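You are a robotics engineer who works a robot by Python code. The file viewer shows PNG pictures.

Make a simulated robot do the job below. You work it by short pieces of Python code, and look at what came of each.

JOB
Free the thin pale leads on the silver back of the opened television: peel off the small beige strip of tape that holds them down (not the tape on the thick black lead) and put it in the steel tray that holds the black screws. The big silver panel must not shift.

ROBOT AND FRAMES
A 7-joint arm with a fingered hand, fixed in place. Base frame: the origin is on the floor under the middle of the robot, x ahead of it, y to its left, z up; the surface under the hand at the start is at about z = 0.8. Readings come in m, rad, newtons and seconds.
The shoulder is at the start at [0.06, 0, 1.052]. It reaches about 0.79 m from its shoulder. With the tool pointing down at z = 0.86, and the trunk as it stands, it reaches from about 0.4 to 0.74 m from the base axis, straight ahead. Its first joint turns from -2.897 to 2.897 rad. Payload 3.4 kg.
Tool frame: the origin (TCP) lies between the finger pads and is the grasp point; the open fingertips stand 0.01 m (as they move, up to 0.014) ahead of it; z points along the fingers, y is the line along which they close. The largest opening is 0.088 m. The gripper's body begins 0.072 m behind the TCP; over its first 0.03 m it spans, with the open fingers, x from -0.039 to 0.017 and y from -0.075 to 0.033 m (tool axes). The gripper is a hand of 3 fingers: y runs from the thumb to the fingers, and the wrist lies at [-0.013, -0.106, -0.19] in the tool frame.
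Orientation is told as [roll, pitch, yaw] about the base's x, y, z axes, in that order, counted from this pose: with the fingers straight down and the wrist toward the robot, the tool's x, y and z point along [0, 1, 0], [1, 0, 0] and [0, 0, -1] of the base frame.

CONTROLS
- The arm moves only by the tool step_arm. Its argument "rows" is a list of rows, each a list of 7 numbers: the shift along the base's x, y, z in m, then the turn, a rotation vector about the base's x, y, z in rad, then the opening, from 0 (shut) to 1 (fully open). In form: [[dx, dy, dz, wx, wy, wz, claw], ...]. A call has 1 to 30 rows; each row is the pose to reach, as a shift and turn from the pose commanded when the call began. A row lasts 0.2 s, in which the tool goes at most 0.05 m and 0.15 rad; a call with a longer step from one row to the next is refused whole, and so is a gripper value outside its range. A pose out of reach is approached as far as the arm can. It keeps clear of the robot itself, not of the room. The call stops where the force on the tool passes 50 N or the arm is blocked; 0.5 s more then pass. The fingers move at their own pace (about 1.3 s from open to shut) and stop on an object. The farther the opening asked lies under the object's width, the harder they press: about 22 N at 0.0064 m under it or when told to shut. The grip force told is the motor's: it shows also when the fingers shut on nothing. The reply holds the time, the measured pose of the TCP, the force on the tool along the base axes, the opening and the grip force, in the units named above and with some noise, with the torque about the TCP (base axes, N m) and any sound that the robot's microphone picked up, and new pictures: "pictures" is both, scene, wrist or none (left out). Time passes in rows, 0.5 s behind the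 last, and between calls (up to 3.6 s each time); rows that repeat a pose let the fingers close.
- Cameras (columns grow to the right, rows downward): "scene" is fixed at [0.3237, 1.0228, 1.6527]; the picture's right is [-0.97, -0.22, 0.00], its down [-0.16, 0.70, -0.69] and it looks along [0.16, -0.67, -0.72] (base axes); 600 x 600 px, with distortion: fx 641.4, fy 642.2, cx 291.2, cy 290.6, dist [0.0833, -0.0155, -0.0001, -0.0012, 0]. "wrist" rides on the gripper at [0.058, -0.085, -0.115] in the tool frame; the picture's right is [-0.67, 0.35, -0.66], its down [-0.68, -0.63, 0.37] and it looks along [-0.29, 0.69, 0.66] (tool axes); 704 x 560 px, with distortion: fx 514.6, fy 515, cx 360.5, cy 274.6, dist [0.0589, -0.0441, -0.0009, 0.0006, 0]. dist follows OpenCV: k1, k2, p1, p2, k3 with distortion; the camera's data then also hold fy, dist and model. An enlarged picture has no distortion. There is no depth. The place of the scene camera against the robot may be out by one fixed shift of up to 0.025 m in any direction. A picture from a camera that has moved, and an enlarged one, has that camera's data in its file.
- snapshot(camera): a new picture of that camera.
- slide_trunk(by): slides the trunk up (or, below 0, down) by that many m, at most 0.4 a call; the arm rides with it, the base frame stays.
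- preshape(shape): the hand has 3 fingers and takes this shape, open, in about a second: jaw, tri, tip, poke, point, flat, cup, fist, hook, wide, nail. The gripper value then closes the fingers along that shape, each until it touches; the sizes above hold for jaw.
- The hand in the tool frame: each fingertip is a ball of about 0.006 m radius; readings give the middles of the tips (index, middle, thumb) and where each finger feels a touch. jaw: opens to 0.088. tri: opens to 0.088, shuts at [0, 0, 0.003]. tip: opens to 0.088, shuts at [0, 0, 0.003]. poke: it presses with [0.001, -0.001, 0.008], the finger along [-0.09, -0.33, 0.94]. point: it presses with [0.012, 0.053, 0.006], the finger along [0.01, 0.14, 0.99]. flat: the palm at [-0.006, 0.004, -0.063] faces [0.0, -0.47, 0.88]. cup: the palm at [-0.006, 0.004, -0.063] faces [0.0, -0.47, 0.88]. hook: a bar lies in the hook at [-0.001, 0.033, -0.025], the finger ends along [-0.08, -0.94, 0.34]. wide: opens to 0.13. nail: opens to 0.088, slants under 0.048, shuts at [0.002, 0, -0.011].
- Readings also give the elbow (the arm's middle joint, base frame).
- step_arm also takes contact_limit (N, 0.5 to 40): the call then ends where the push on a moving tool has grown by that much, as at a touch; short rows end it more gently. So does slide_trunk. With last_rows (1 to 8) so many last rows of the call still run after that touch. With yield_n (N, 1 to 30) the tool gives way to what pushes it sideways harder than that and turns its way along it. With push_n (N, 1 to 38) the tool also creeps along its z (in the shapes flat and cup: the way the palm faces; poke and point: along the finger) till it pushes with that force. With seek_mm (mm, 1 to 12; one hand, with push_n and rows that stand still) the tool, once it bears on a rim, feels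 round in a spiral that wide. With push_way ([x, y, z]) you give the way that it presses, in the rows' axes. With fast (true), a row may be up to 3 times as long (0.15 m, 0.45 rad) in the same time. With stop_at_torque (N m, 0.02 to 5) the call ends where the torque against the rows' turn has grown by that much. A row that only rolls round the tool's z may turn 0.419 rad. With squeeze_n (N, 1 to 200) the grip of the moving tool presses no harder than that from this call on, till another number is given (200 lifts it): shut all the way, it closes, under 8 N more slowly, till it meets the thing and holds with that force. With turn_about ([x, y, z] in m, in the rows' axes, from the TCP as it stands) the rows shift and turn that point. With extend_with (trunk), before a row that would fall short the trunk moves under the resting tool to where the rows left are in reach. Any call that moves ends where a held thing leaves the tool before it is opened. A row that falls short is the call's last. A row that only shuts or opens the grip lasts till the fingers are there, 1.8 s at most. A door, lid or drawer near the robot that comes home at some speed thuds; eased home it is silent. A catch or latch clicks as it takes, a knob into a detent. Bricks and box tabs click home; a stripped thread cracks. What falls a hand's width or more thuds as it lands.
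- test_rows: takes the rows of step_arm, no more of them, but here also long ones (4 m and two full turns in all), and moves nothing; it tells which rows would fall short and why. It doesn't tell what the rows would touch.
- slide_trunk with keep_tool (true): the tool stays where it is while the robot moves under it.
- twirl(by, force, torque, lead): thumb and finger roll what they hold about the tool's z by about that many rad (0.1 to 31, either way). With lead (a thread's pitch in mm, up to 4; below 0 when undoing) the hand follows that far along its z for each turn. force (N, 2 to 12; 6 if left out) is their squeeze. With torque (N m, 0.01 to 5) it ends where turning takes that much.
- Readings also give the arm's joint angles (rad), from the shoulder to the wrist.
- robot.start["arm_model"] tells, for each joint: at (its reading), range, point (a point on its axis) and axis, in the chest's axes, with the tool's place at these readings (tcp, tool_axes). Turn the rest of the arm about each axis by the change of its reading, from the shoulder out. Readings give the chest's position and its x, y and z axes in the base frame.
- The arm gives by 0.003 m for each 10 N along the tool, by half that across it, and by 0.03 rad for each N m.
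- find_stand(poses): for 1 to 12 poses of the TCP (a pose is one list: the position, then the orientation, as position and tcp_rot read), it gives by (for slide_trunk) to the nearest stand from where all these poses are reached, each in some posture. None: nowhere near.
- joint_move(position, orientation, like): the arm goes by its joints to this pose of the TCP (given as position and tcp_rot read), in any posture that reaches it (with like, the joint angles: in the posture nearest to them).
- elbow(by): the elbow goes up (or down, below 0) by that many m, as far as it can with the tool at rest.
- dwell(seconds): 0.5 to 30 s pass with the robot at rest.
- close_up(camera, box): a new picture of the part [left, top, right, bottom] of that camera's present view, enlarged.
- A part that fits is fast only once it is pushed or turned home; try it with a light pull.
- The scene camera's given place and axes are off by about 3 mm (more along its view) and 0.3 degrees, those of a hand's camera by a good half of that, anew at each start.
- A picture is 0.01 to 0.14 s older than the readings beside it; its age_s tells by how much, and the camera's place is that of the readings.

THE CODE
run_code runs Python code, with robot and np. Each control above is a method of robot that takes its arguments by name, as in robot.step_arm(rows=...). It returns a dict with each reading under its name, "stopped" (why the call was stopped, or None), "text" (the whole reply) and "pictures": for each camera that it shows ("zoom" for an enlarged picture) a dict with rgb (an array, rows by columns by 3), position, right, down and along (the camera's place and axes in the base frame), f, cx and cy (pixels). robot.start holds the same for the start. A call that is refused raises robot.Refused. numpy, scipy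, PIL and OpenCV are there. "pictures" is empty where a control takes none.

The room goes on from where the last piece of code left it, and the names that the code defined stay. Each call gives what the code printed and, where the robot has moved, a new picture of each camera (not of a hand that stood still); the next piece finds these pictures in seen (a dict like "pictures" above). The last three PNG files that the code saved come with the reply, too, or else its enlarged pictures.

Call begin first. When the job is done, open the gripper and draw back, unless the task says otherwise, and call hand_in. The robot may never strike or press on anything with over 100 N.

Request:
begin()

```text
The code runs in /workdir/runs/start0.
time: 0.0
position: [0.2603, 0.309, 1.0567]
tcp_rot: [-0.003, 0.0, 0.002]
contact_force: [0.1, -0.8, -0.3]
torque: [0.02, -0.02, -0.04]
width: 0.0875
grasp_force: 0.0
shape: jaw
fingertips: [[0.0045, 0.0491, 0.0027], [-0.0095, 0.0503, 0.0023], [0.0004, -0.0498, 0.0008]]
joint angles: [-1.004, -0.115, 0.241, 2.011, -0.658, 1.11, 1.506]
elbow: [0.0586, 0.009, 1.3162]
trunk travel left (down, up): [-0.525, 0.065]
chest position: [-0.0006, 0.0002, 1.0514]
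chest axes: [[1.0, 0.0004, 0.0008], [-0.0004, 1.0, -0.0009], [-0.0008, 0.0009, 1.0]]
at 0 s; pictures: scene, wrist
```

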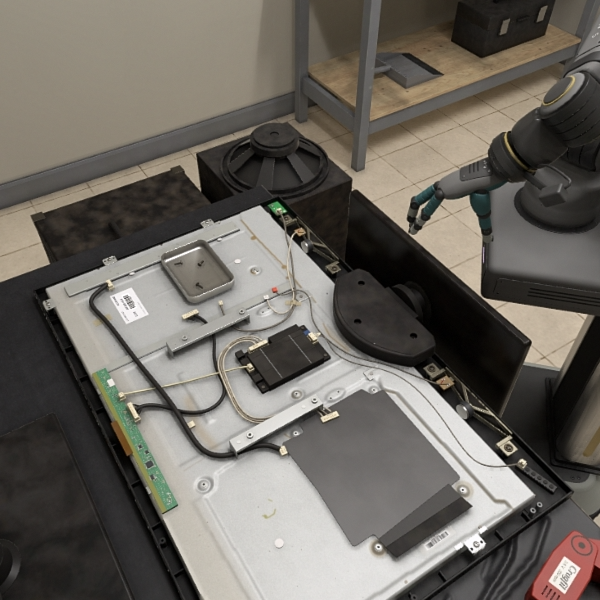

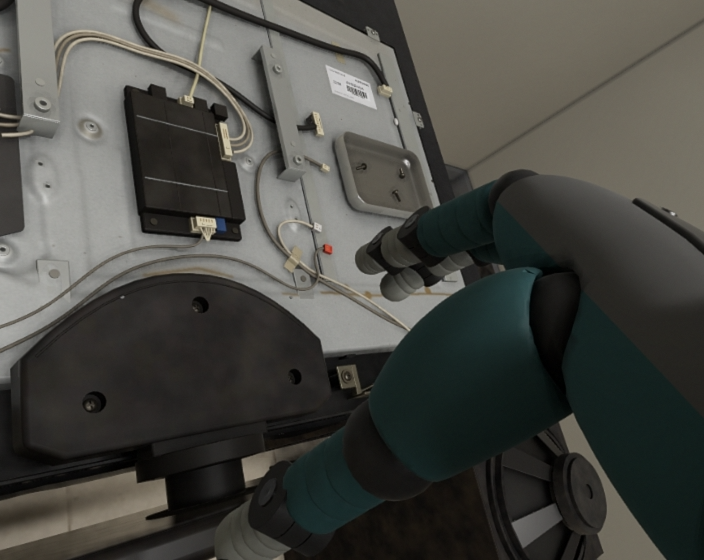

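```python
import numpy as np, cv2
from PIL import Image
print(robot.start.keys())
for k,v in robot.start['pictures'].items():
    print(k,{a:b for a,b in v.items() if a!='rgb'})
r=robot.close_up(camera='scene',box=[240,250,350,360])
z1=r['pictures']['zoom']
r2=robot.close_up(camera='wrist',box=[240,200,360,320])
z2=r2['pictures']['zoom']
r3=robot.close_up(camera='scene',box=[80,190,380,490])
print(r['text'])
print({a:b for a,b in z1.items() if a!='rgb'})
print(robot.start['arm_model'])
```

```text
dict_keys(['stopped', 'text', 'time', 'position', 'tcp_rot', 'contact_force', 'torque', 'width', 'grasp_force', 'shape', 'fingertips', 'joint angles', 'elbow', 'trunk travel left (down, up)', 'chest position', 'chest axes', 'pictures', 'arm_model'])
scene {'position': array([0.3237, 1.0228, 1.6527]), 'right': array([-0.9744, -0.2247,  0.    ]), 'down': array([-0.1622,  0.7033, -0.6921]), 'along': array([ 0.1555, -0.6744, -0.7218]), 'f': 641.4, 'cx': 291.2, 'cy': 290.6, 'fy': 642.2, 'dist': array([ 0.0833, -0.0155, -0.0001, -0.0012,  0.    ]), 'model': 'radial', 'age_s': 0.026}
wrist {'position': array([0.1753, 0.3663, 1.1725]), 'right': array([ 0.3494, -0.6686,  0.6564]), 'down': array([-0.6281, -0.6869, -0.3655]), 'along': array([ 0.6953, -0.2846, -0.6601]), 'f': 514.6, 'cx': 360.5, 'cy': 274.6, 'fy': 515.0, 'dist': array([ 0.0589, -0.0441, -0.0009,  0.0006,  0.    ]), 'model': 'radial', 'age_s': 0.048}
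5.46 times; it has an f, cx and cy of its own
{'position': array([0.3237, 1.0228, 1.6527]), 'right': array([-0.9744, -0.2247,  0.    ]), 'down': array([-0.1622,  0.7033, -0.6921]), 'along': array([ 0.1555, -0.6744, -0.7218]), 'f': 3499.4, 'cx': 279.2, 'cy': 221.6, 'age_s': 0.026}
{'at': [-1.00339, -0.11572, 0.24103, 2.00992, -0.65764, 1.10951, 1.50657], 'range': [[-2.86234, 2.86234], [-1.46608, 2.05949], [-2.56563, 2.56563], [0.03491, 2.56563], [-2.86234, 2.86234], [-2.00713, 2.00713], [-3.00197, 3.00197]], 'point': [[0.0607, -0.0008, -0.1532], [0.0608, -0.001, 0.0003], [0.056, -0.0087, 0.0779], [0.0557, 0.0057, 0.2628], [0.0896, 0.1052, 0.2634], [0.1557, 0.2941, 0.1957], [0.1978, 0.2941, 0.1398]], 'axis': [[-0.0008, 0.0009, -1.0], [-0.8433, 0.5374, 0.0012], [-0.0613, -0.0983, 0.9933], [-0.9464, 0.322, -0.0265], [0.3131, 0.8941, -0.3203], [-0.7975, 0.0644, -0.5998], [0.6011, 0.001, -0.7991]], 'slides': [False, False, False, False, False, False, False], 'tcp': [0.2615, 0.307, 0.0058], 'tool_axes': [[-0.0005, 1.0, 0.0009], [1.0, 0.0005, -0.0008], [-0.0008, 0.0009, -1.0]]}
at 0 s; pictures: 002_zoom.png, 003_zoom.png, 004_zoom.png
```

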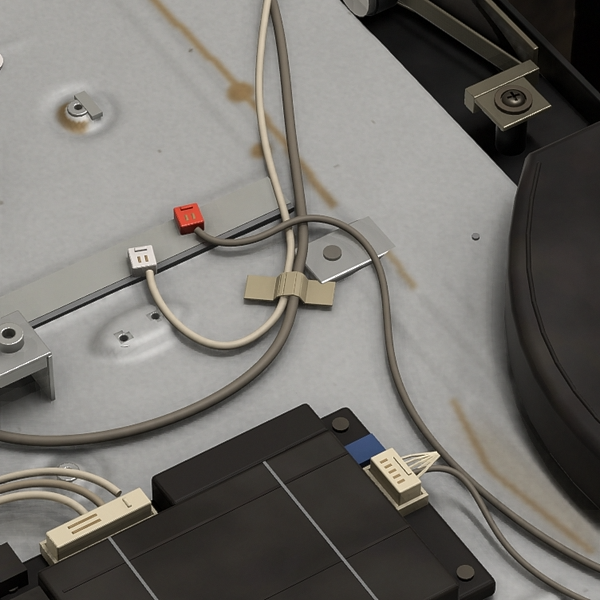

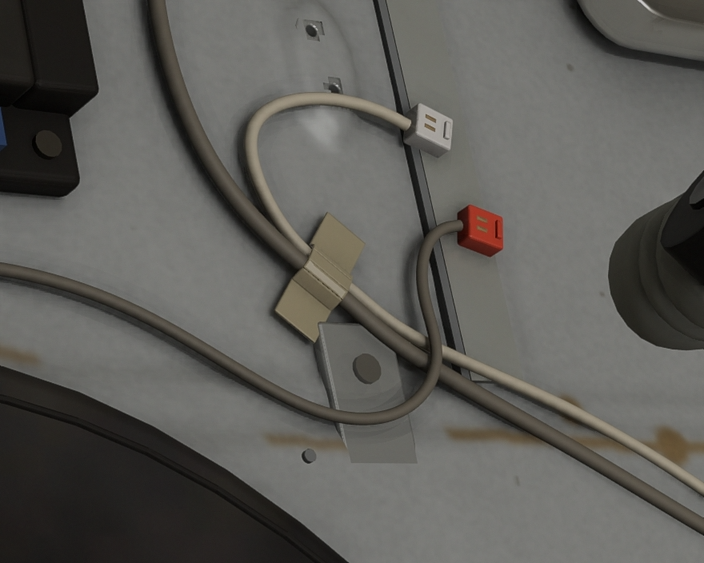

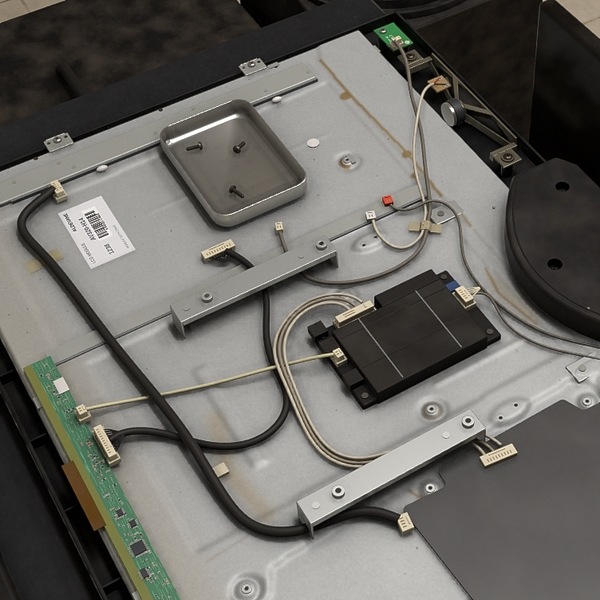

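```python
from scipy.spatial.transform import Rotation as Rot
def ray(p,uv):
    u,v=uv
    if 'dist' in p and p.get('dist') is not None:
        K=np.array([[p['f'],0,p['cx']],[0,p.get('fy',p['f']),p['cy']],[0,0,1.]])
        x,y=cv2.undistortPoints(np.array([[[u,v]]],float),K,np.array(p['dist'],float))[0,0]
    else:
        x,y=(u-p['cx'])/p['f'],(v-p['cy'])/p.get('fy',p['f'])
    d=x*np.array(p['right'])+y*np.array(p['down'])+np.array(p['along'])
    return np.array(p['position'],float),d/np.linalg.norm(d)
def tri(*obs):
    A=np.zeros((3,3));b=np.zeros(3);rs=[ray(p,uv) for p,uv in obs]
    for o,d in rs:
        M=np.eye(3)-np.outer(d,d);A+=M;b+=M@o
    X=np.linalg.solve(A,b)
    return X,[np.linalg.norm(np.cross(X-o,d)) for o,d in rs]
def onz(p,uv,z):
    o,d=ray(p,uv);return o+d*(z-o[2])/d[2]
def proj(p,X):
    d=np.array(X)-p['position'];c=np.array([d@p['right'],d@p['down'],d@p['along']])
    x,y=c[0]/c[2],c[1]/c[2]
    if p.get('dist') is not None:
        k1,k2,p1,p2,k3=p['dist'];r2=x*x+y*y;s=1+k1*r2+k2*r2*r2+k3*r2**3
        x,y=x*s+2*p1*x*y+p2*(r2+2*x*x),y*s+p1*(r2+2*y*y)+2*p2*x*y
    return np.array([p['f']*x+p['cx'],p.get('fy',p['f'])*y+p['cy']])
np.set_printoptions(precision=4,suppress=True)
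for n,a,b in [('red',(188,215),(483,228)),('white',(142,256),(432,127)),('rivet',(332,252),(367,368)),('dot',(476,237),(309,456)),('c1',(248,276),(366,244)),('c2',(244,299),(329,213)),('c3',(332,306),(275,311)),('c4',(335,283),(314,342)),('hole',(124,338),(312,30)),('hole2',(155,316),(334,87))]:
    print(n,*tri((z1,a),(z2,b)))
S0=robot.start['pictures']['scene'];W0=robot.start['pictures']['wrist']
for n,a,b in [('s1',(177,263),(362,166)),('s2',(199,264),(397,196)),('s3',(198,286),(403,170))]:
    print(n,tri((S0,a),(W0,b)))
a=robot.close_up(camera='scene',box=[273,283,313,323])
b=robot.close_up(camera='wrist',box=[274,240,316,280])
c=robot.close_up(camera='wrist',box=[320,110,450,240])
```

```text
red [0.5292 0.2612 0.8314] [np.float64(0.0016594323663787337), np.float64(0.001659432366378782)]
white [0.5391 0.2826 0.8317] [np.float64(0.0016538936146589791), np.float64(0.0016538936146590002)]
rivet [0.4804 0.2649 0.8298] [np.float64(0.0013469532040396503), np.float64(0.0013469532040397772)]
dot [0.4329 0.2728 0.8565] [np.float64(0.0010597283311726414), np.float64(0.0010597283311726904)]
c1 [0.5051 0.2791 0.8278] [np.float64(0.0009802516581738979), np.float64(0.0009802516581740666)]
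c2 [0.5041 0.2888 0.8275] [np.float64(0.0009101204128164398), np.float64(0.0009101204128164728)]
c3 [0.4759 0.2858 0.8278] [np.float64(0.001056246240695777), np.float64(0.0010562462406955514)]
c4 [0.477  0.2762 0.828 ] [np.float64(0.0011255214885343943), np.float64(0.0011255214885341907)]
hole [0.537  0.3142 0.8279] [np.float64(0.0011065897112800848), np.float64(0.0011065897112800486)]
hole2 [0.5296 0.3034 0.8284] [np.float64(0.0012287265495170092), np.float64(0.0012287265495171404)]
s1 (array([0.7032, 0.2634, 0.8284]), [np.float64(0.02588620956865001), np.float64(0.02588620956865013)])
s2 (array([0.6828, 0.2243, 0.8264]), [np.float64(0.0011845307347985682), np.float64(0.001184530734798504)])
s3 (array([0.674 , 0.2617, 0.841 ]), [np.float64(0.02230909293628231), np.float64(0.02230909293628228)])
at 0 s; pictures: 005_zoom.png, 006_zoom.png, 007_zoom.png
```

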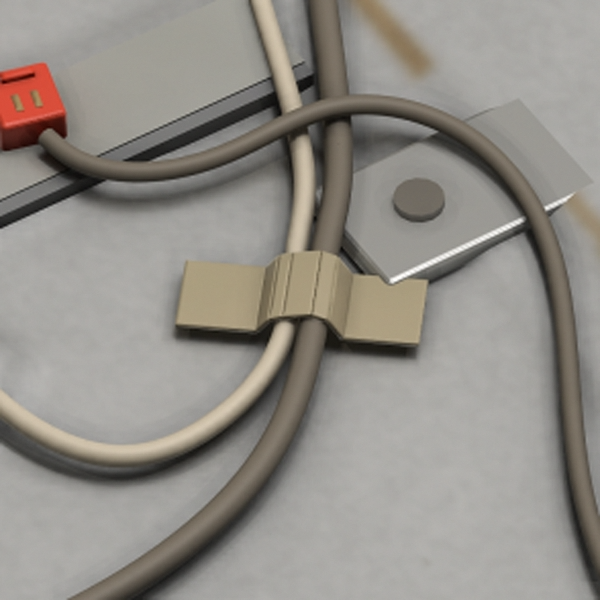

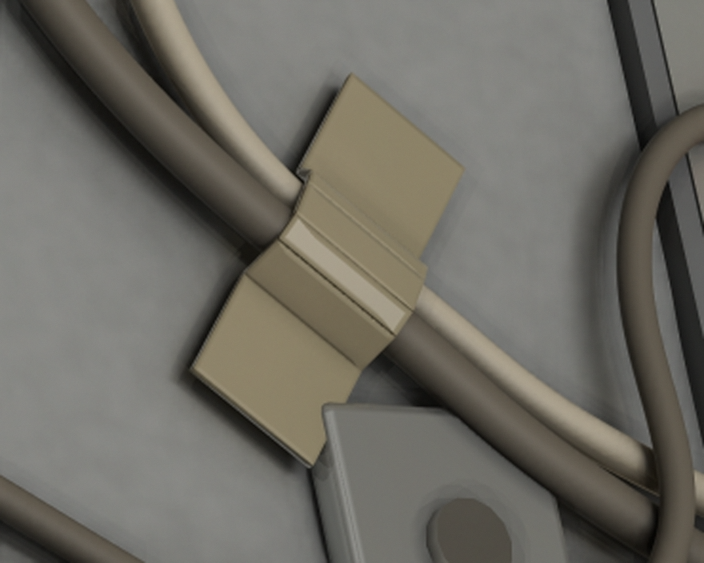

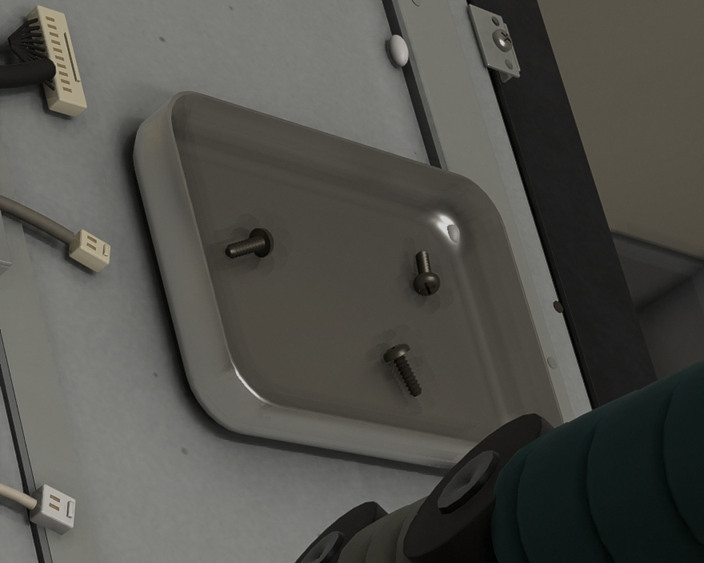

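```python
R0=np.array([[0,1,0],[1,0,0],[0,0,-1.]]).T
def Rof(rpy): return Rot.from_euler('xyz',rpy).as_matrix()@R0
st={'last':robot.start}
def show(r):
    st['last']=r
    print({k:r[k] for k in ['time','stopped','position','tcp_rot','contact_force','torque','width','grasp_force','fingertips'] if k in r})
    return r
cmd={'p':np.array(robot.start['position']),'R':Rot.from_euler('xyz',robot.start['tcp_rot']),'g':1.0}
def sync(r):
    cmd['p']=np.array(r['position']);cmd['R']=Rot.from_euler('xyz',r['tcp_rot'])
def mkrows(p,rpy=None,g=None,step=0.03,astep=0.12,hold=0):
    dp=np.array(p)-cmd['p']
    w=(Rot.from_euler('xyz',rpy)*cmd['R'].inv()).as_rotvec() if rpy is not None else np.zeros(3)
    n=int(max(1,np.ceil(np.linalg.norm(dp)/step),np.ceil(np.linalg.norm(w)/astep)))
    g=cmd['g'] if g is None else g
    rows=[list(map(float,[*(dp*i/n),*(w*i/n),g])) for i in range(1,n+1)]
    return rows+[rows[-1]]*hold
def go(p,rpy=None,g=None,step=0.03,astep=0.12,hold=0,**kw):
    rows=mkrows(p,rpy,g,step,astep,hold)
    r=robot.step_arm(rows=rows,**kw)
    if g is not None: cmd['g']=g
    if r['stopped']: sync(r)
    else:
        cmd['p']=np.array(p,float)
        if rpy is not None: cmd['R']=Rot.from_euler('xyz',rpy)
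    return show(r)
r=robot.preshape(shape='nail');print(r['text'])
print(robot.test_rows(rows=mkrows([0.49,0.283,0.95],[0,0,np.radians(96)]))['text'])
print(robot.find_stand(poses=[[0.49,0.283,0.83,0,0,1.67],[0.49,0.283,0.83,0,0,0.1],[0.68,0.24,0.85,0,0,1.67],[0.68,0.24,0.85,0,0,0.1]])['text'])
r=go([0.47,0.283,0.95],[0,0,0.1],g=0.5)
print(r['text'])
```

```text
time: 0.9
position: [0.2602, 0.3092, 1.0569]
tcp_rot: [-0.003, -0.002, 0.002]
contact_force: [0.8, 0.1, -0.2]
torque: [0.0, 0.01, -0.01]
width: 0.0879
grasp_force: 0.1
shape: nail
fingertips: [[0.0012, 0.0499, 0.0022], [-0.0083, -0.0037, -0.0358], [0.0004, -0.0498, 0.0008]]
joint angles: [-1.004, -0.115, 0.243, 2.009, -0.658, 1.112, 1.506]
elbow: [0.0586, 0.009, 1.3162]
trunk travel left (down, up): [-0.525, 0.065]
chest position: [-0.0006, 0.0002, 1.0514]
chest axes: [[1.0, 0.0, 0.0008], [0.0, 1.0, -0.0009], [-0.0008, 0.0009, 1.0]]
every row is in reach
fingertips at the last pose, as now bent (base frame): [[0.484, 0.331, 0.949], [0.499, 0.28, 0.987], [0.495, 0.232, 0.95]]
by: None
{'time': 3.2, 'stopped': None, 'position': [0.4721, 0.2815, 0.9496], 'tcp_rot': [-0.001, 0.003, 0.093], 'contact_force': [-0.8, -0.2, 0.2], 'torque': [-0.01, 0.04, -0.02], 'width': 0.0424, 'grasp_force': 0.2, 'fingertips': [[-0.0004, 0.0285, -0.0108], [-0.007, -0.0024, -0.0393], [-0.0005, -0.0277, -0.0107]]}
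time: 3.2
position: [0.4721, 0.2815, 0.9496]
tcp_rot: [-0.001, 0.003, 0.093]
contact_force: [-0.8, -0.2, 0.2]
torque: [-0.01, 0.04, -0.02]
width: 0.0424
grasp_force: 0.2
shape: nail
fingertips: [[-0.0004, 0.0285, -0.0108], [-0.007, -0.0024, -0.0393], [-0.0005, -0.0277, -0.0107]]
joint angles: [-0.679, 0.36, 0.019, 1.796, -0.724, 0.55, 1.145]
elbow: [0.1552, 0.0786, 1.2838]
joints allow a turn about the tool's z of: [1.745, -2.443]
trunk travel left (down, up): [-0.525, 0.065]
chest position: [-0.0002, 0.0002, 1.0514]
chest axes: [[1.0, 0.0, 0.0004], [0.0, 1.0, -0.001], [-0.0004, 0.001, 1.0]]
at 3 s; pictures: scene, wrist
```

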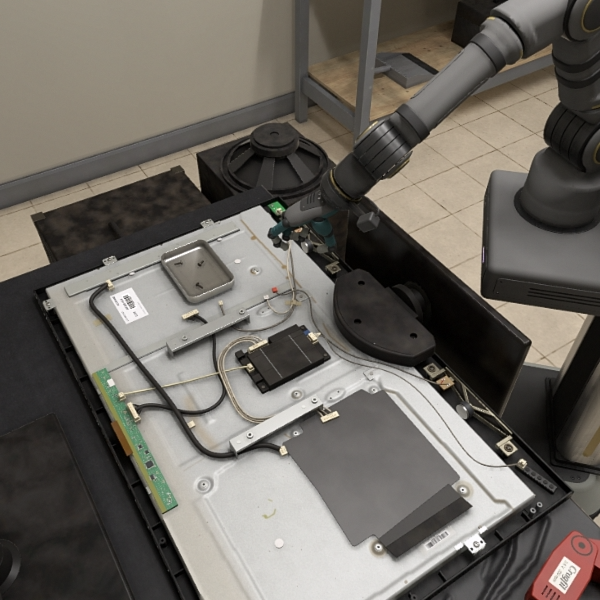

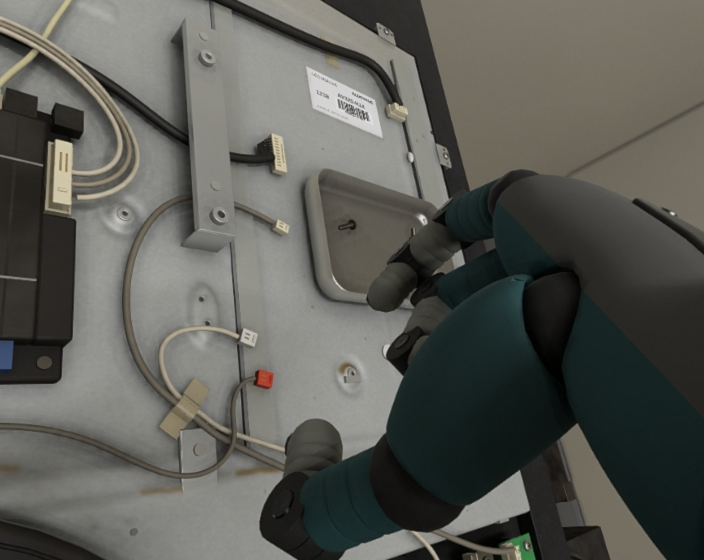

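```python
def zoom_at(cam,X,half,pic=None):
    p=pic or robot.snapshot(camera=cam)['pictures'][cam]
    u,v=proj(p,X)
    H,W=p['rgb'].shape[:2]
    hx=half*W/H
    l=int(np.clip(u-hx,0,W-2*hx));t=int(np.clip(v-half,0,H-2*half))
    return robot.close_up(camera=cam,box=[l,t,int(l+2*hx),int(t+2*half)])['pictures']['zoom']
T=np.array([0.4905,0.2825,0.829])
W1=seen['wrist']
zA=zoom_at('wrist',T,47)
for yaw in [0.1,0.5,1.0,1.67,-0.5,-1.47]:
    print(yaw,robot.find_stand(poses=[[0.49,0.283,0.83,0,0,yaw]])['text'],robot.find_stand(poses=[[0.67,0.24,0.86,0,0,yaw]])['text'])
r=go([0.49,0.27,0.92],[0,0,1.67])
print(r['text'])
zB=zoom_at('wrist',T,47)
```

```text
0.1 by: 0.0 by: None
0.5 by: 0.0 by: None
1.0 by: 0.0 by: None
1.67 by: 0.0 by: None
-0.5 by: 0.0 by: None
-1.47 by: None by: None
{'time': 7.0, 'stopped': None, 'position': [0.4901, 0.2691, 0.9183], 'tcp_rot': [-0.003, 0.002, 1.666], 'contact_force': [-0.2, -0.1, -0.5], 'torque': [0.03, 0.02, -0.02], 'width': 0.0424, 'grasp_force': 0.1, 'fingertips': [[-0.0004, 0.0285, -0.0108], [-0.007, -0.0024, -0.0393], [-0.0005, -0.0277, -0.0107]]}
time: 7.0
position: [0.4901, 0.2691, 0.9183]
tcp_rot: [-0.003, 0.002, 1.666]
contact_force: [-0.2, -0.1, -0.5]
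torque: [0.03, 0.02, -0.02]
width: 0.0424
grasp_force: 0.1
shape: nail
fingertips: [[-0.0004, 0.0285, -0.0108], [-0.007, -0.0024, -0.0393], [-0.0005, -0.0277, -0.0107]]
joint angles: [0.307, 1.011, 1.089, 1.372, -0.3, 0.916, -1.124]
elbow: [0.2845, -0.04, 1.1804]
joints allow a turn about the tool's z of: [3.316, -0.873]
trunk travel left (down, up): [-0.525, 0.065]
chest position: [0.0, 0.0012, 1.0525]
chest axes: [[1.0, 0.0, 0.0], [0.0, 1.0, -0.0007], [0.0, 0.0007, 1.0]]
at 7 s; pictures: scene, wrist, 014_zoom.png, 029_zoom.png
```

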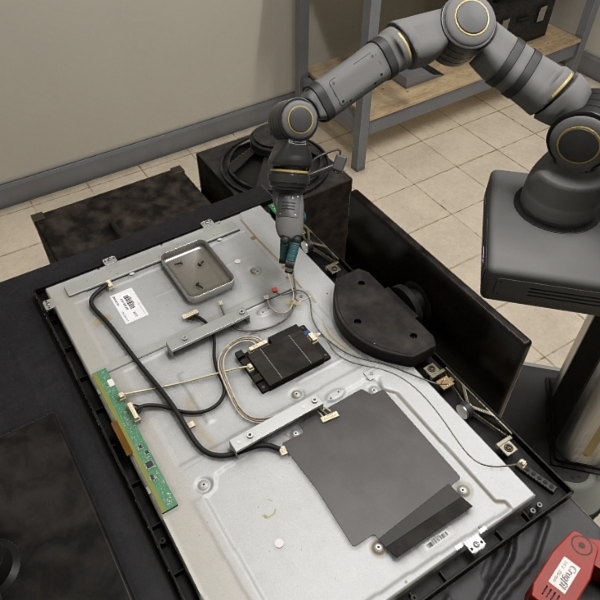

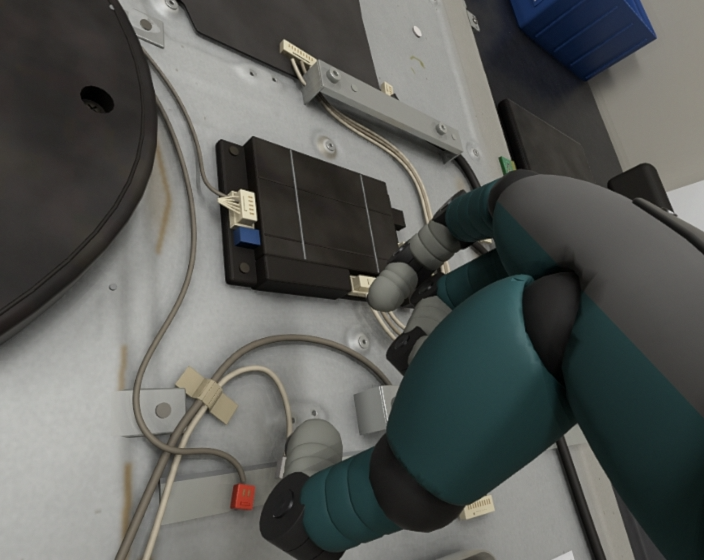

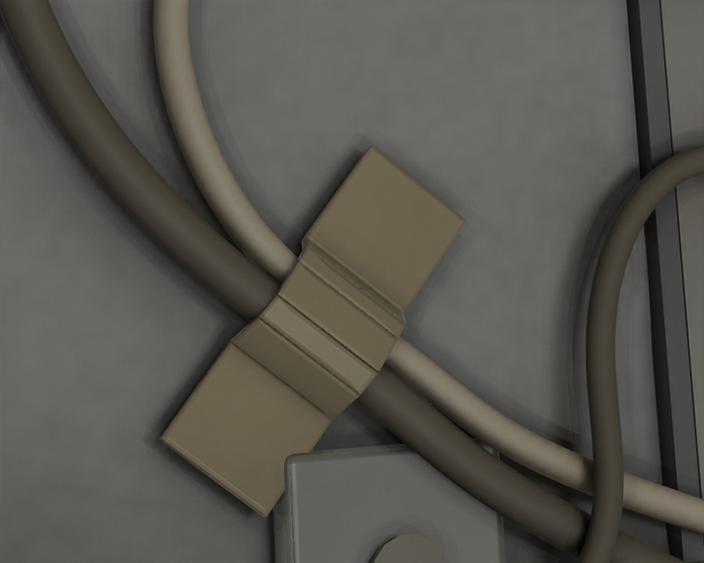

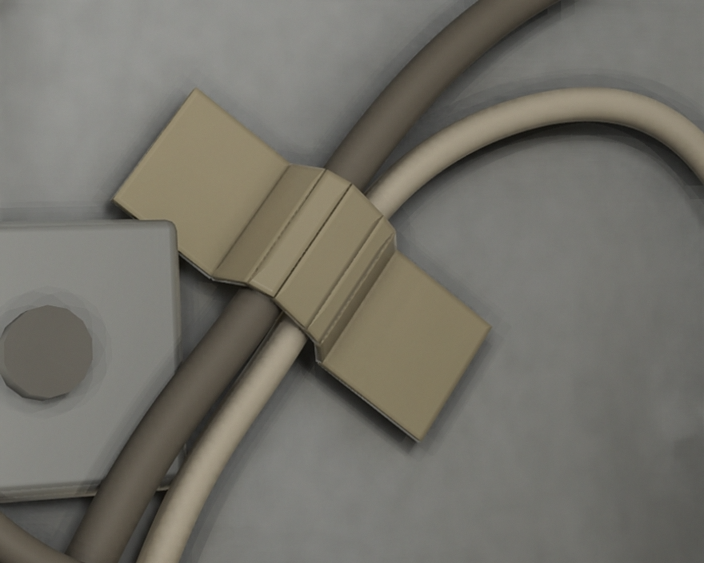

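```python
pts={}
for n,a,b,c in [('c1',(465,220),(418,440),(366,244)),('c2',(372,148),(492,326),(329,213)),('c3',(161,438),(195,89),(275,311)),('c4',(266,516),(113,200),(314,342))]:
    X,e=tri((zA,a),(zB,b));X2,e2=tri((zA,a),(zB,b),(z2,c));pts[n]=X
    print(n,X,np.array(e),X2,np.array(e2))
for n,a,b in [('top+y',(277,296),(351,184)),('top-y',(376,372),(274,297)),('foot-x+y',(231,342),(288,164)),('foot-x-y',(334,418),(214,277)),('bracketcorner',(287,458),(174,223)),('top2+y',(298,258),(385,219)),('top2-y',(398,338),(307,331))]:
    X,e=tri((zA,a),(zB,b));pts[n]=X;print(n,X,np.array(e))
for uv in [(160,256),(203,240),(234,282),(189,302)]:
    print('tray',onz(S0,uv,0.845))
for P in [[0.64,0.25,0.86],[0.66,0.25,0.86],[0.66,0.25,0.9],[0.67,0.24,0.86]]:
  for rpy in [[0,0,0.3],[0,-0.3,0.3],[0,-0.5,0.3],[0,-0.3,1.0]]:
    print(P,rpy,robot.find_stand(poses=[P+rpy])['text'])
```

```text
c1 [0.502  0.2786 0.8268] [0.0001 0.0001] [0.5022 0.279  0.8279] [0.0006 0.001  0.0016]
c2 [0.5008 0.2885 0.8272] [0.0001 0.0001] [0.501  0.2888 0.8281] [0.0008 0.0008 0.0014]
c3 [0.4729 0.2854 0.8267] [0. 0.] [0.4731 0.2858 0.8279] [0.0007 0.001  0.0015]
c4 [0.474  0.2754 0.8268] [0. 0.] [0.4743 0.2759 0.8279] [0.0008 0.001  0.0017]
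top+y [0.4851 0.2868 0.8304] [0. 0.]
top-y [0.4863 0.2769 0.8303] [0. 0.]
foot-x+y [0.4815 0.2863 0.8268] [0.0001 0.0001]
foot-x-y [0.4828 0.2763 0.8271] [0. 0.]
bracketcorner [0.4782 0.2771 0.8271] [0. 0.]
top2+y [0.489  0.2873 0.8293] [0. 0.]
top2-y [0.4898 0.2771 0.8296] [0. 0.]
tray [0.7515 0.2367 0.845 ]
tray [0.689 0.177 0.845]
tray [0.6008 0.2704 0.845 ]
tray [0.662  0.3337 0.845 ]
[0.64, 0.25, 0.86] [0, 0, 0.3] by: 0.0
[0.64, 0.25, 0.86] [0, -0.3, 0.3] by: 0.0
[0.64, 0.25, 0.86] [0, -0.5, 0.3] by: 0.0
[0.64, 0.25, 0.86] [0, -0.3, 1.0] by: 0.0
[0.66, 0.25, 0.86] [0, 0, 0.3] by: 0.0
[0.66, 0.25, 0.86] [0, -0.3, 0.3] by: 0.0
[0.66, 0.25, 0.86] [0, -0.5, 0.3] by: -0.1
[0.66, 0.25, 0.86] [0, -0.3, 1.0] by: 0.0
[0.66, 0.25, 0.9] [0, 0, 0.3] by: 0.0
[0.66, 0.25, 0.9] [0, -0.3, 0.3] by: 0.0
[0.66, 0.25, 0.9] [0, -0.5, 0.3] by: 0.0
[0.66, 0.25, 0.9] [0, -0.3, 1.0] by: 0.0
[0.67, 0.24, 0.86] [0, 0, 0.3] by: None
[0.67, 0.24, 0.86] [0, -0.3, 0.3] by: 0.0
[0.67, 0.24, 0.86] [0, -0.5, 0.3] by: -0.1
[0.67, 0.24, 0.86] [0, -0.3, 1.0] by: 0.0
at 7 s; pictures: scene, wrist
```

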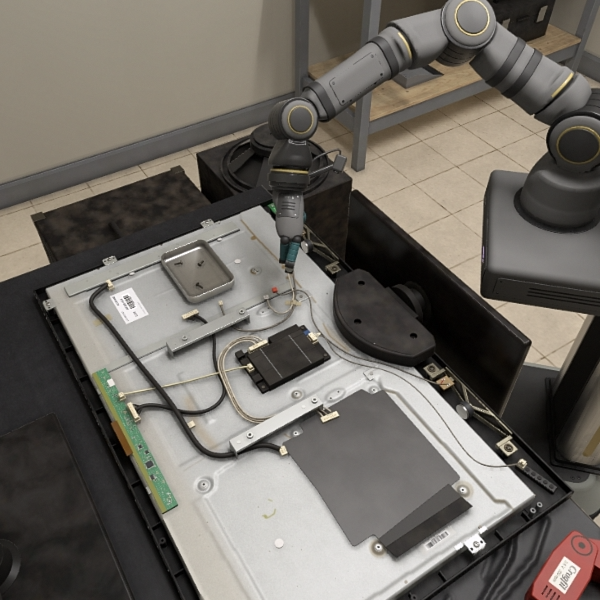

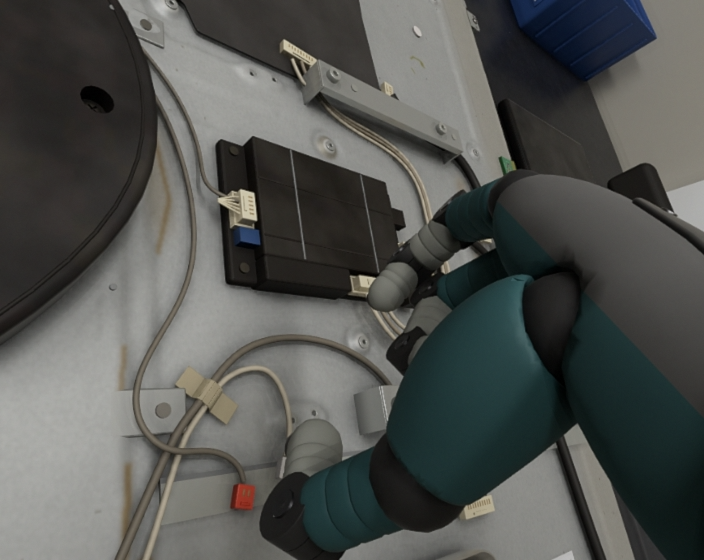

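```python
def projN(p,X):
    d=X-p['position'];c=np.stack([d@p['right'],d@p['down'],d@p['along']],-1)
    x,y=c[...,0]/c[...,2],c[...,1]/c[...,2]
    if p.get('dist') is not None:
        k1,k2,p1,p2,k3=p['dist'];r2=x*x+y*y;s=1+k1*r2+k2*r2*r2+k3*r2**3
        x,y=x*s+2*p1*x*y+p2*(r2+2*x*x),y*s+p1*(r2+2*y*y)+2*p2*x*y
    return (p['f']*x+p['cx']).astype(np.float32),(p.get('fy',p['f'])*y+p['cy']).astype(np.float32)
def ortho(p,c,half,z,name,N=800,grid=0.01):
    xs=c[0]+np.linspace(-half,half,N);ys=c[1]+np.linspace(half,-half,N)
    X=np.stack([*np.meshgrid(xs,ys),np.full((N,N),z)],-1)
    u,v=projN(p,X);im=cv2.remap(np.ascontiguousarray(p['rgb']),u,v,cv2.INTER_CUBIC)
    for g in np.arange(np.ceil((c[0]-half)/grid),(c[0]+half)/grid)*grid:
        i=int((g-c[0]+half)/2/half*N);cv2.line(im,(i,0),(i,N),(0,120,255),1);cv2.putText(im,'%.3f'%g,(i+2,12),0,0.4,(255,255,0),1)
    for g in np.arange(np.ceil((c[1]-half)/grid),(c[1]+half)/grid)*grid:
        i=int((c[1]+half-g)/2/half*N);cv2.line(im,(0,i),(N,i),(0,120,255),1);cv2.putText(im,'%.3f'%g,(2,i-2),0,0.4,(255,255,0),1)
    Image.fromarray(im).save(name);return im
T=np.array([0.4874,0.282,0.8275])
zC=zoom_at('wrist',T,100)
ortho(zC,T,0.04,0.8275,'map.png')
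for g in [0.4,0.3,0.23,0.11,0.0]:
    r=go(cmd['p'],g=g,hold=2)
    if g in (0.23,0.0):
        z=robot.close_up(camera='wrist',box=[250,260,450,440])['pictures']['zoom']
        Image.fromarray(z['rgb']).save('tips_%d.png'%(g*100))
```

```text
{'time': 8.4, 'stopped': None, 'position': [0.4903, 0.2686, 0.9204], 'tcp_rot': [-0.003, 0.002, 1.666], 'contact_force': [1.0, 0.4, 0.2], 'torque': [-0.02, -0.01, -0.02], 'width': 0.0348, 'grasp_force': 0.0, 'fingertips': [[0.0011, 0.0239, -0.0095], [-0.007, -0.0024, -0.0393], [0.0011, -0.0242, -0.0117]]}
{'time': 9.8, 'stopped': None, 'position': [0.4903, 0.2686, 0.9204], 'tcp_rot': [-0.003, 0.002, 1.666], 'contact_force': [-1.1, 0.2, 0.3], 'torque': [0.0, 0.02, 0.0], 'width': 0.0259, 'grasp_force': 0.0, 'fingertips': [[0.0018, 0.0186, -0.0094], [-0.007, -0.0024, -0.0393], [0.0009, -0.0204, -0.0125]]}
{'time': 11.2, 'stopped': None, 'position': [0.4903, 0.2686, 0.9205], 'tcp_rot': [-0.003, 0.002, 1.666], 'contact_force': [-1.2, 0.3, -0.2], 'torque': [0.01, 0.02, 0.01], 'width': 0.0194, 'grasp_force': 0.1, 'fingertips': [[0.0016, 0.0165, -0.0099], [-0.007, -0.0024, -0.0393], [0.0027, -0.0162, -0.0108]]}
{'time': 12.6, 'stopped': None, 'position': [0.4903, 0.2686, 0.9204], 'tcp_rot': [-0.003, 0.002, 1.666], 'contact_force': [0.9, -0.2, -0.1], 'torque': [0.03, -0.05, -0.03], 'width': 0.0097, 'grasp_force': 0.1, 'fingertips': [[0.0034, 0.0098, -0.0115], [-0.007, -0.0024, -0.0393], [0.0019, -0.0107, -0.0115]]}
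{'time': 14.3, 'stopped': None, 'position': [0.4903, 0.2686, 0.9204], 'tcp_rot': [-0.003, 0.002, 1.666], 'contact_force': [-0.2, -0.3, -0.4], 'torque': [0.0, -0.02, 0.0], 'width': 0.0, 'grasp_force': 21.9, 'fingertips': [[0.0038, 0.003, -0.011], [-0.007, -0.0027, -0.0461], [0.0008, -0.004, -0.0126]]}
at 14 s; pictures: scene, wrist, map.png, tips_23.png, tips_0.png
```

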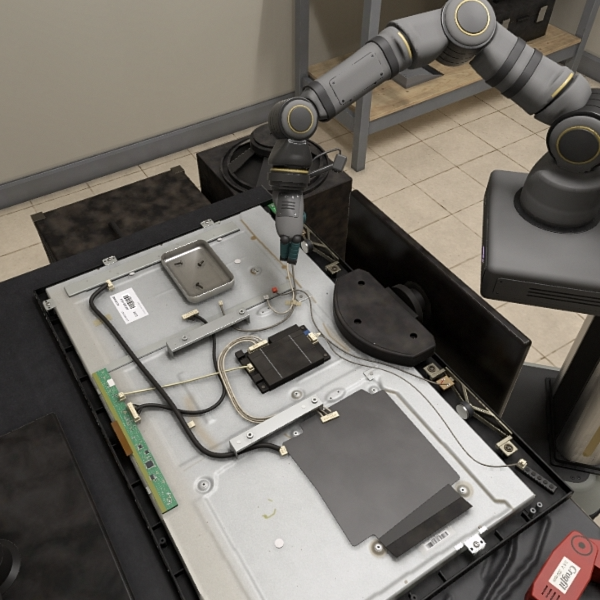

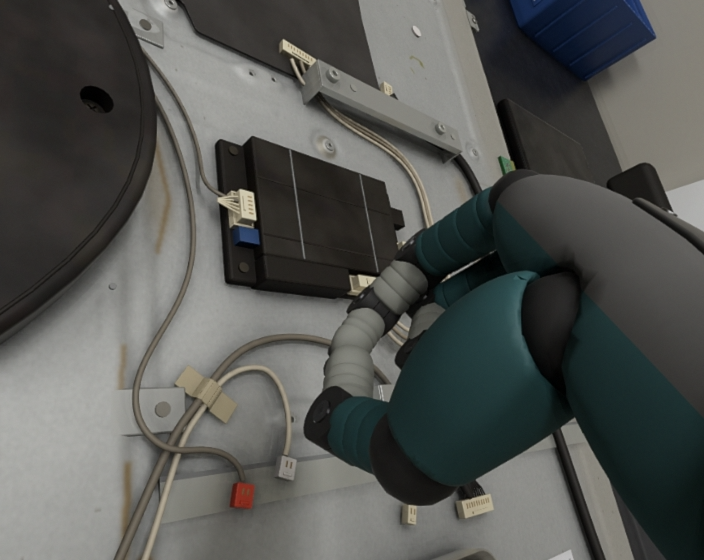

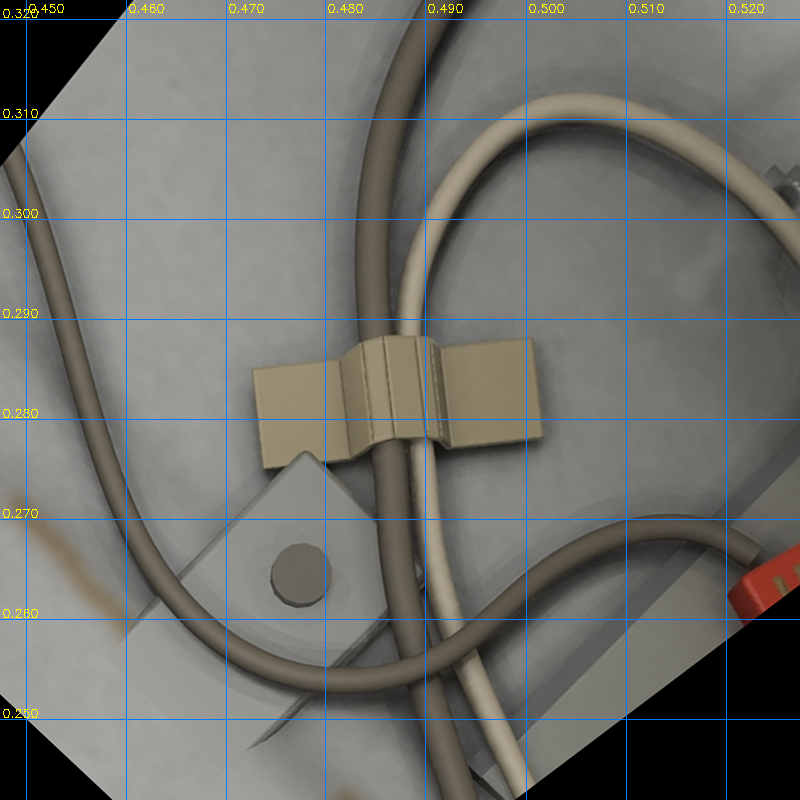

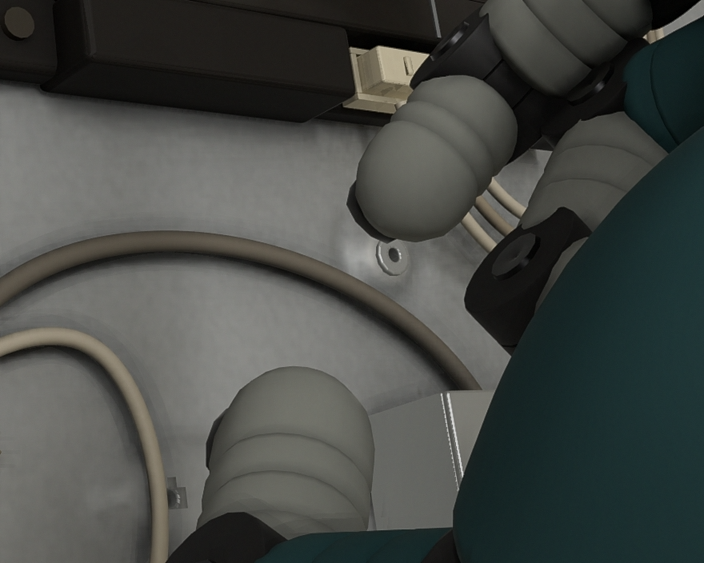

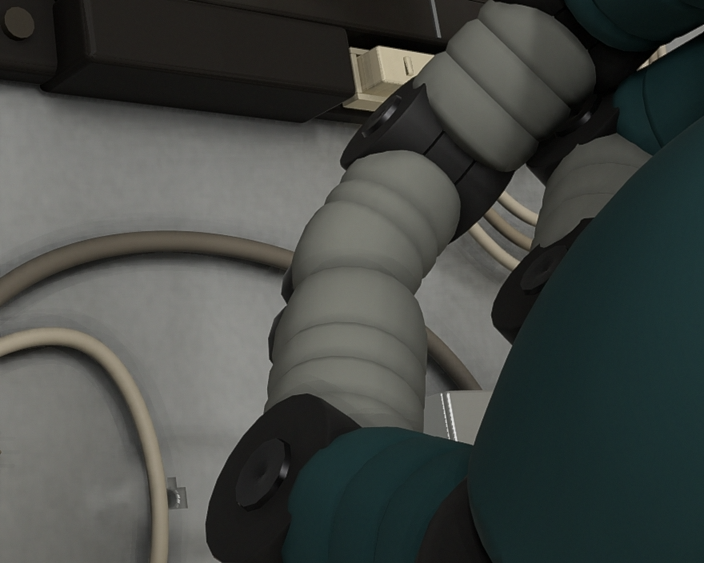

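```python
YAW=np.pi/2+0.112
def tips(r):
    R=Rof(r['tcp_rot']);return np.array([np.array(r['position'])+R@np.array(t) for t in r['fingertips']])
def mark(z,P,name,rad=0.006):
    im=np.ascontiguousarray(z['rgb']).copy()
    for X in P:
        u,v=proj(z,X);d=(np.array(X)-z['position'])@z['along']
        cv2.circle(im,(int(u),int(v)),2,(255,0,0),-1)
        if rad: cv2.circle(im,(int(u),int(v)),int(z['f']*rad/d),(255,255,0),1)
    Image.fromarray(im).save(name)
r=go(cmd['p'],g=0.22,hold=2)
r=go([0.499,0.2833,0.86],[0,0,YAW],step=0.015)
r=go([0.499,0.2833,0.838],step=0.006,hold=2,contact_limit=3)
print(tips(r))
zD=robot.close_up(camera='wrist',box=[230,270,430,430])['pictures']['zoom']
mark(zD,tips(r)[[0,2]],'hover.png')
zS=zoom_at('scene',T,35);mark(zS,tips(r)[[0,2]],'hover_s.png')
```

```text
{'time': 15.7, 'stopped': None, 'position': [0.4903, 0.2686, 0.9204], 'tcp_rot': [-0.003, 0.002, 1.666], 'contact_force': [0.3, 0.9, 0.6], 'torque': [-0.03, 0.04, 0.01], 'width': 0.0198, 'grasp_force': 0.1, 'fingertips': [[0.0019, 0.0159, -0.0095], [-0.0072, -0.0027, -0.0403], [0.0019, -0.0175, -0.0124]]}
{'time': 17.4, 'stopped': None, 'position': [0.498, 0.2823, 0.8623], 'tcp_rot': [-0.001, 0.002, 1.685], 'contact_force': [-0.2, 0.9, 0.2], 'torque': [-0.02, 0.0, 0.01], 'width': 0.0198, 'grasp_force': 0.1, 'fingertips': [[0.0019, 0.0159, -0.0095], [-0.0072, -0.0027, -0.0403], [0.0019, -0.0175, -0.0124]]}
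{'time': 18.8, 'stopped': None, 'position': [0.4992, 0.2831, 0.8402], 'tcp_rot': [-0.001, 0.002, 1.685], 'contact_force': [-0.3, 0.3, -0.2], 'torque': [0.0, 0.02, 0.01], 'width': 0.0198, 'grasp_force': 0.1, 'fingertips': [[0.0019, 0.0159, -0.0095], [-0.0072, -0.0027, -0.0403], [0.0019, -0.0175, -0.0124]]}
[[0.4955 0.2987 0.8497]
 [0.5066 0.2813 0.8805]
 [0.4993 0.2655 0.8526]]
at 19 s; pictures: scene, wrist, hover.png, hover_s.png
```

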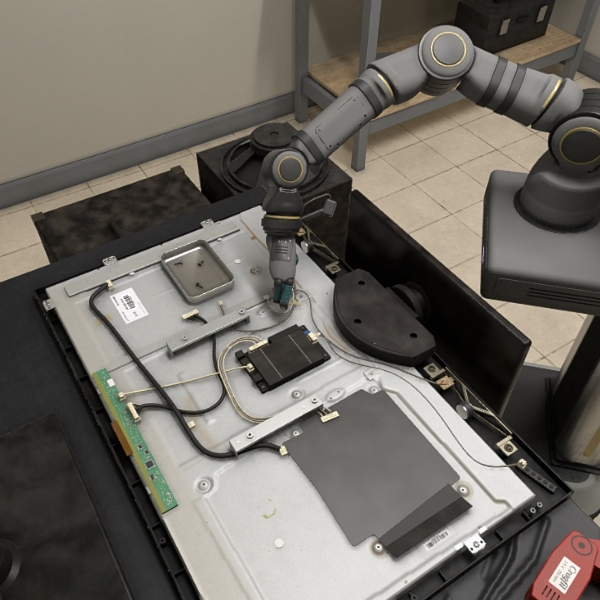

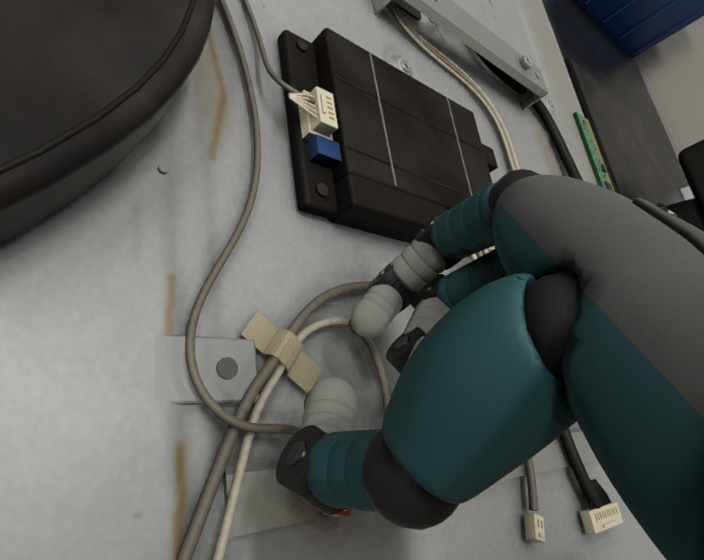

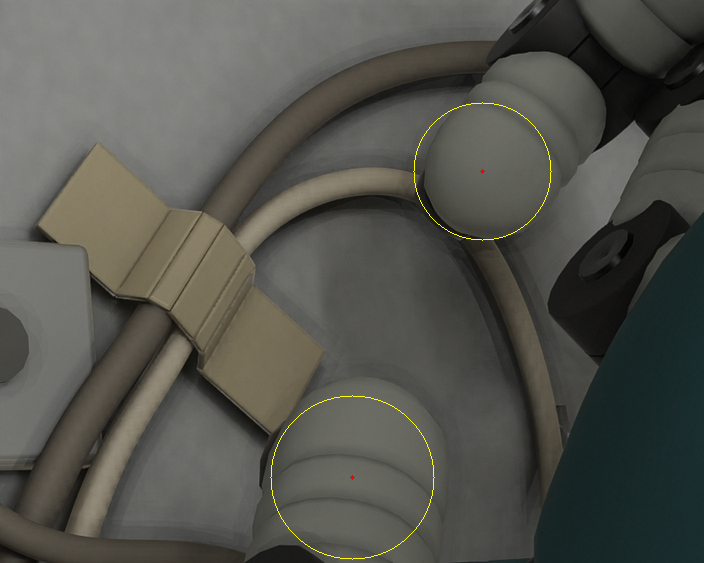

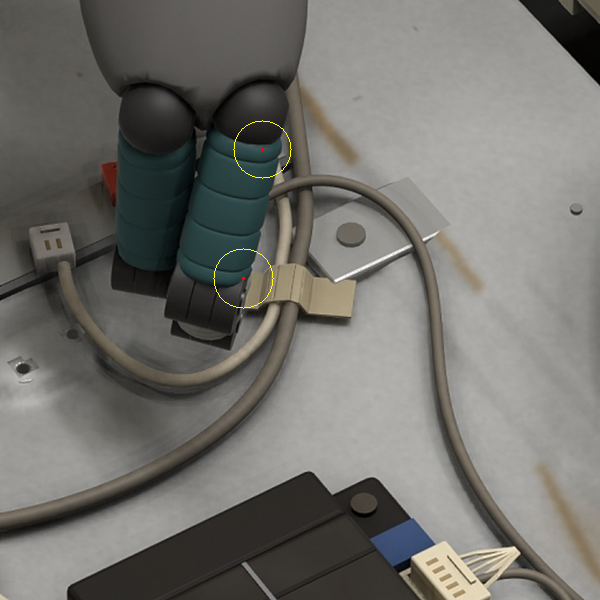

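```python
for n,b,d in [('c1',(418,440),(272,433)),('c2',(492,326),(326,351)),('c3',(195,89),(97,143)),('c4',(113,200),(38,226))]:
    print(n,onz(zD,d,0.8268),tri((zB,b),(zD,d))[0])
r=go([0.4988,0.2838,0.828],step=0.003,hold=1,contact_limit=2.5)
print(tips(r))
r=go([0.4988,0.2838,0.817],step=0.001,contact_limit=2.5)
print(r['text']);print(tips(r))
zE=robot.close_up(camera='wrist',box=[250,270,450,430])['pictures']['zoom']
```

```text
c1 [0.5021 0.2805 0.8268] [0.4991 0.2746 0.8354]
c2 [0.5019 0.2908 0.8268] [0.4984 0.2839 0.8359]
c3 [0.4732 0.2874 0.8268] [0.4716 0.2806 0.8361]
c4 [0.4744 0.2773 0.8268] [0.4726 0.2707 0.8369]
{'time': 20.1, 'stopped': None, 'position': [0.5008, 0.2822, 0.829], 'tcp_rot': [-0.001, 0.002, 1.685], 'contact_force': [0.2, 0.2, 0.5], 'torque': [-0.04, 0.02, -0.01], 'width': 0.0198, 'grasp_force': 0.0, 'fingertips': [[0.0019, 0.0159, -0.0095], [-0.0072, -0.0027, -0.0403], [0.0019, -0.0175, -0.0124]]}
[[0.4971 0.2978 0.8385]
 [0.5082 0.2804 0.8693]
 [0.5009 0.2646 0.8414]]
{'time': 22.1, 'stopped': "stopped in row 7: the force on the tool changed by as much as was asked; the commanded pose now lies on the row's line, as far along as the tool got", 'position': [0.4998, 0.2824, 0.825], 'tcp_rot': [-0.001, 0.002, 1.685], 'contact_force': [0.1, -0.9, 0.6], 'torque': [-0.01, -0.02, -0.01], 'width': 0.0196, 'grasp_force': 0.1, 'fingertips': [[0.0019, 0.0159, -0.0095], [-0.0072, -0.0027, -0.0403], [0.0022, -0.0169, -0.0112]]}
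time: 22.1
position: [0.4998, 0.2824, 0.825]
tcp_rot: [-0.001, 0.002, 1.685]
contact_force: [0.1, -0.9, 0.6]
torque: [-0.01, -0.02, -0.01]
width: 0.0196
grasp_force: 0.1
shape: nail
fingertips: [[0.0019, 0.0159, -0.0095], [-0.0072, -0.0027, -0.0403], [0.0022, -0.0169, -0.0112]]
joint angles: [0.201, 1.213, 0.981, 1.286, -0.358, 0.805, -1.21]
elbow: [0.3104, -0.0181, 1.1239]
joints allow a turn about the tool's z of: [3.142, -0.698]
trunk travel left (down, up): [-0.525, 0.065]
chest position: [0.0, 0.0011, 1.0525]
chest axes: [[1.0, 0.0, 0.0], [0.0, 1.0, -0.0007], [0.0, 0.0007, 1.0]]
stopped in row 7: the force on the tool changed by as much as was asked; the commanded pose now lies on the row's line, as far along as the tool got
[[0.4961 0.298  0.8345]
 [0.5072 0.2806 0.8653]
 [0.4995 0.2654 0.8362]]
at 22 s; pictures: scene, wrist, 067_zoom.png
```

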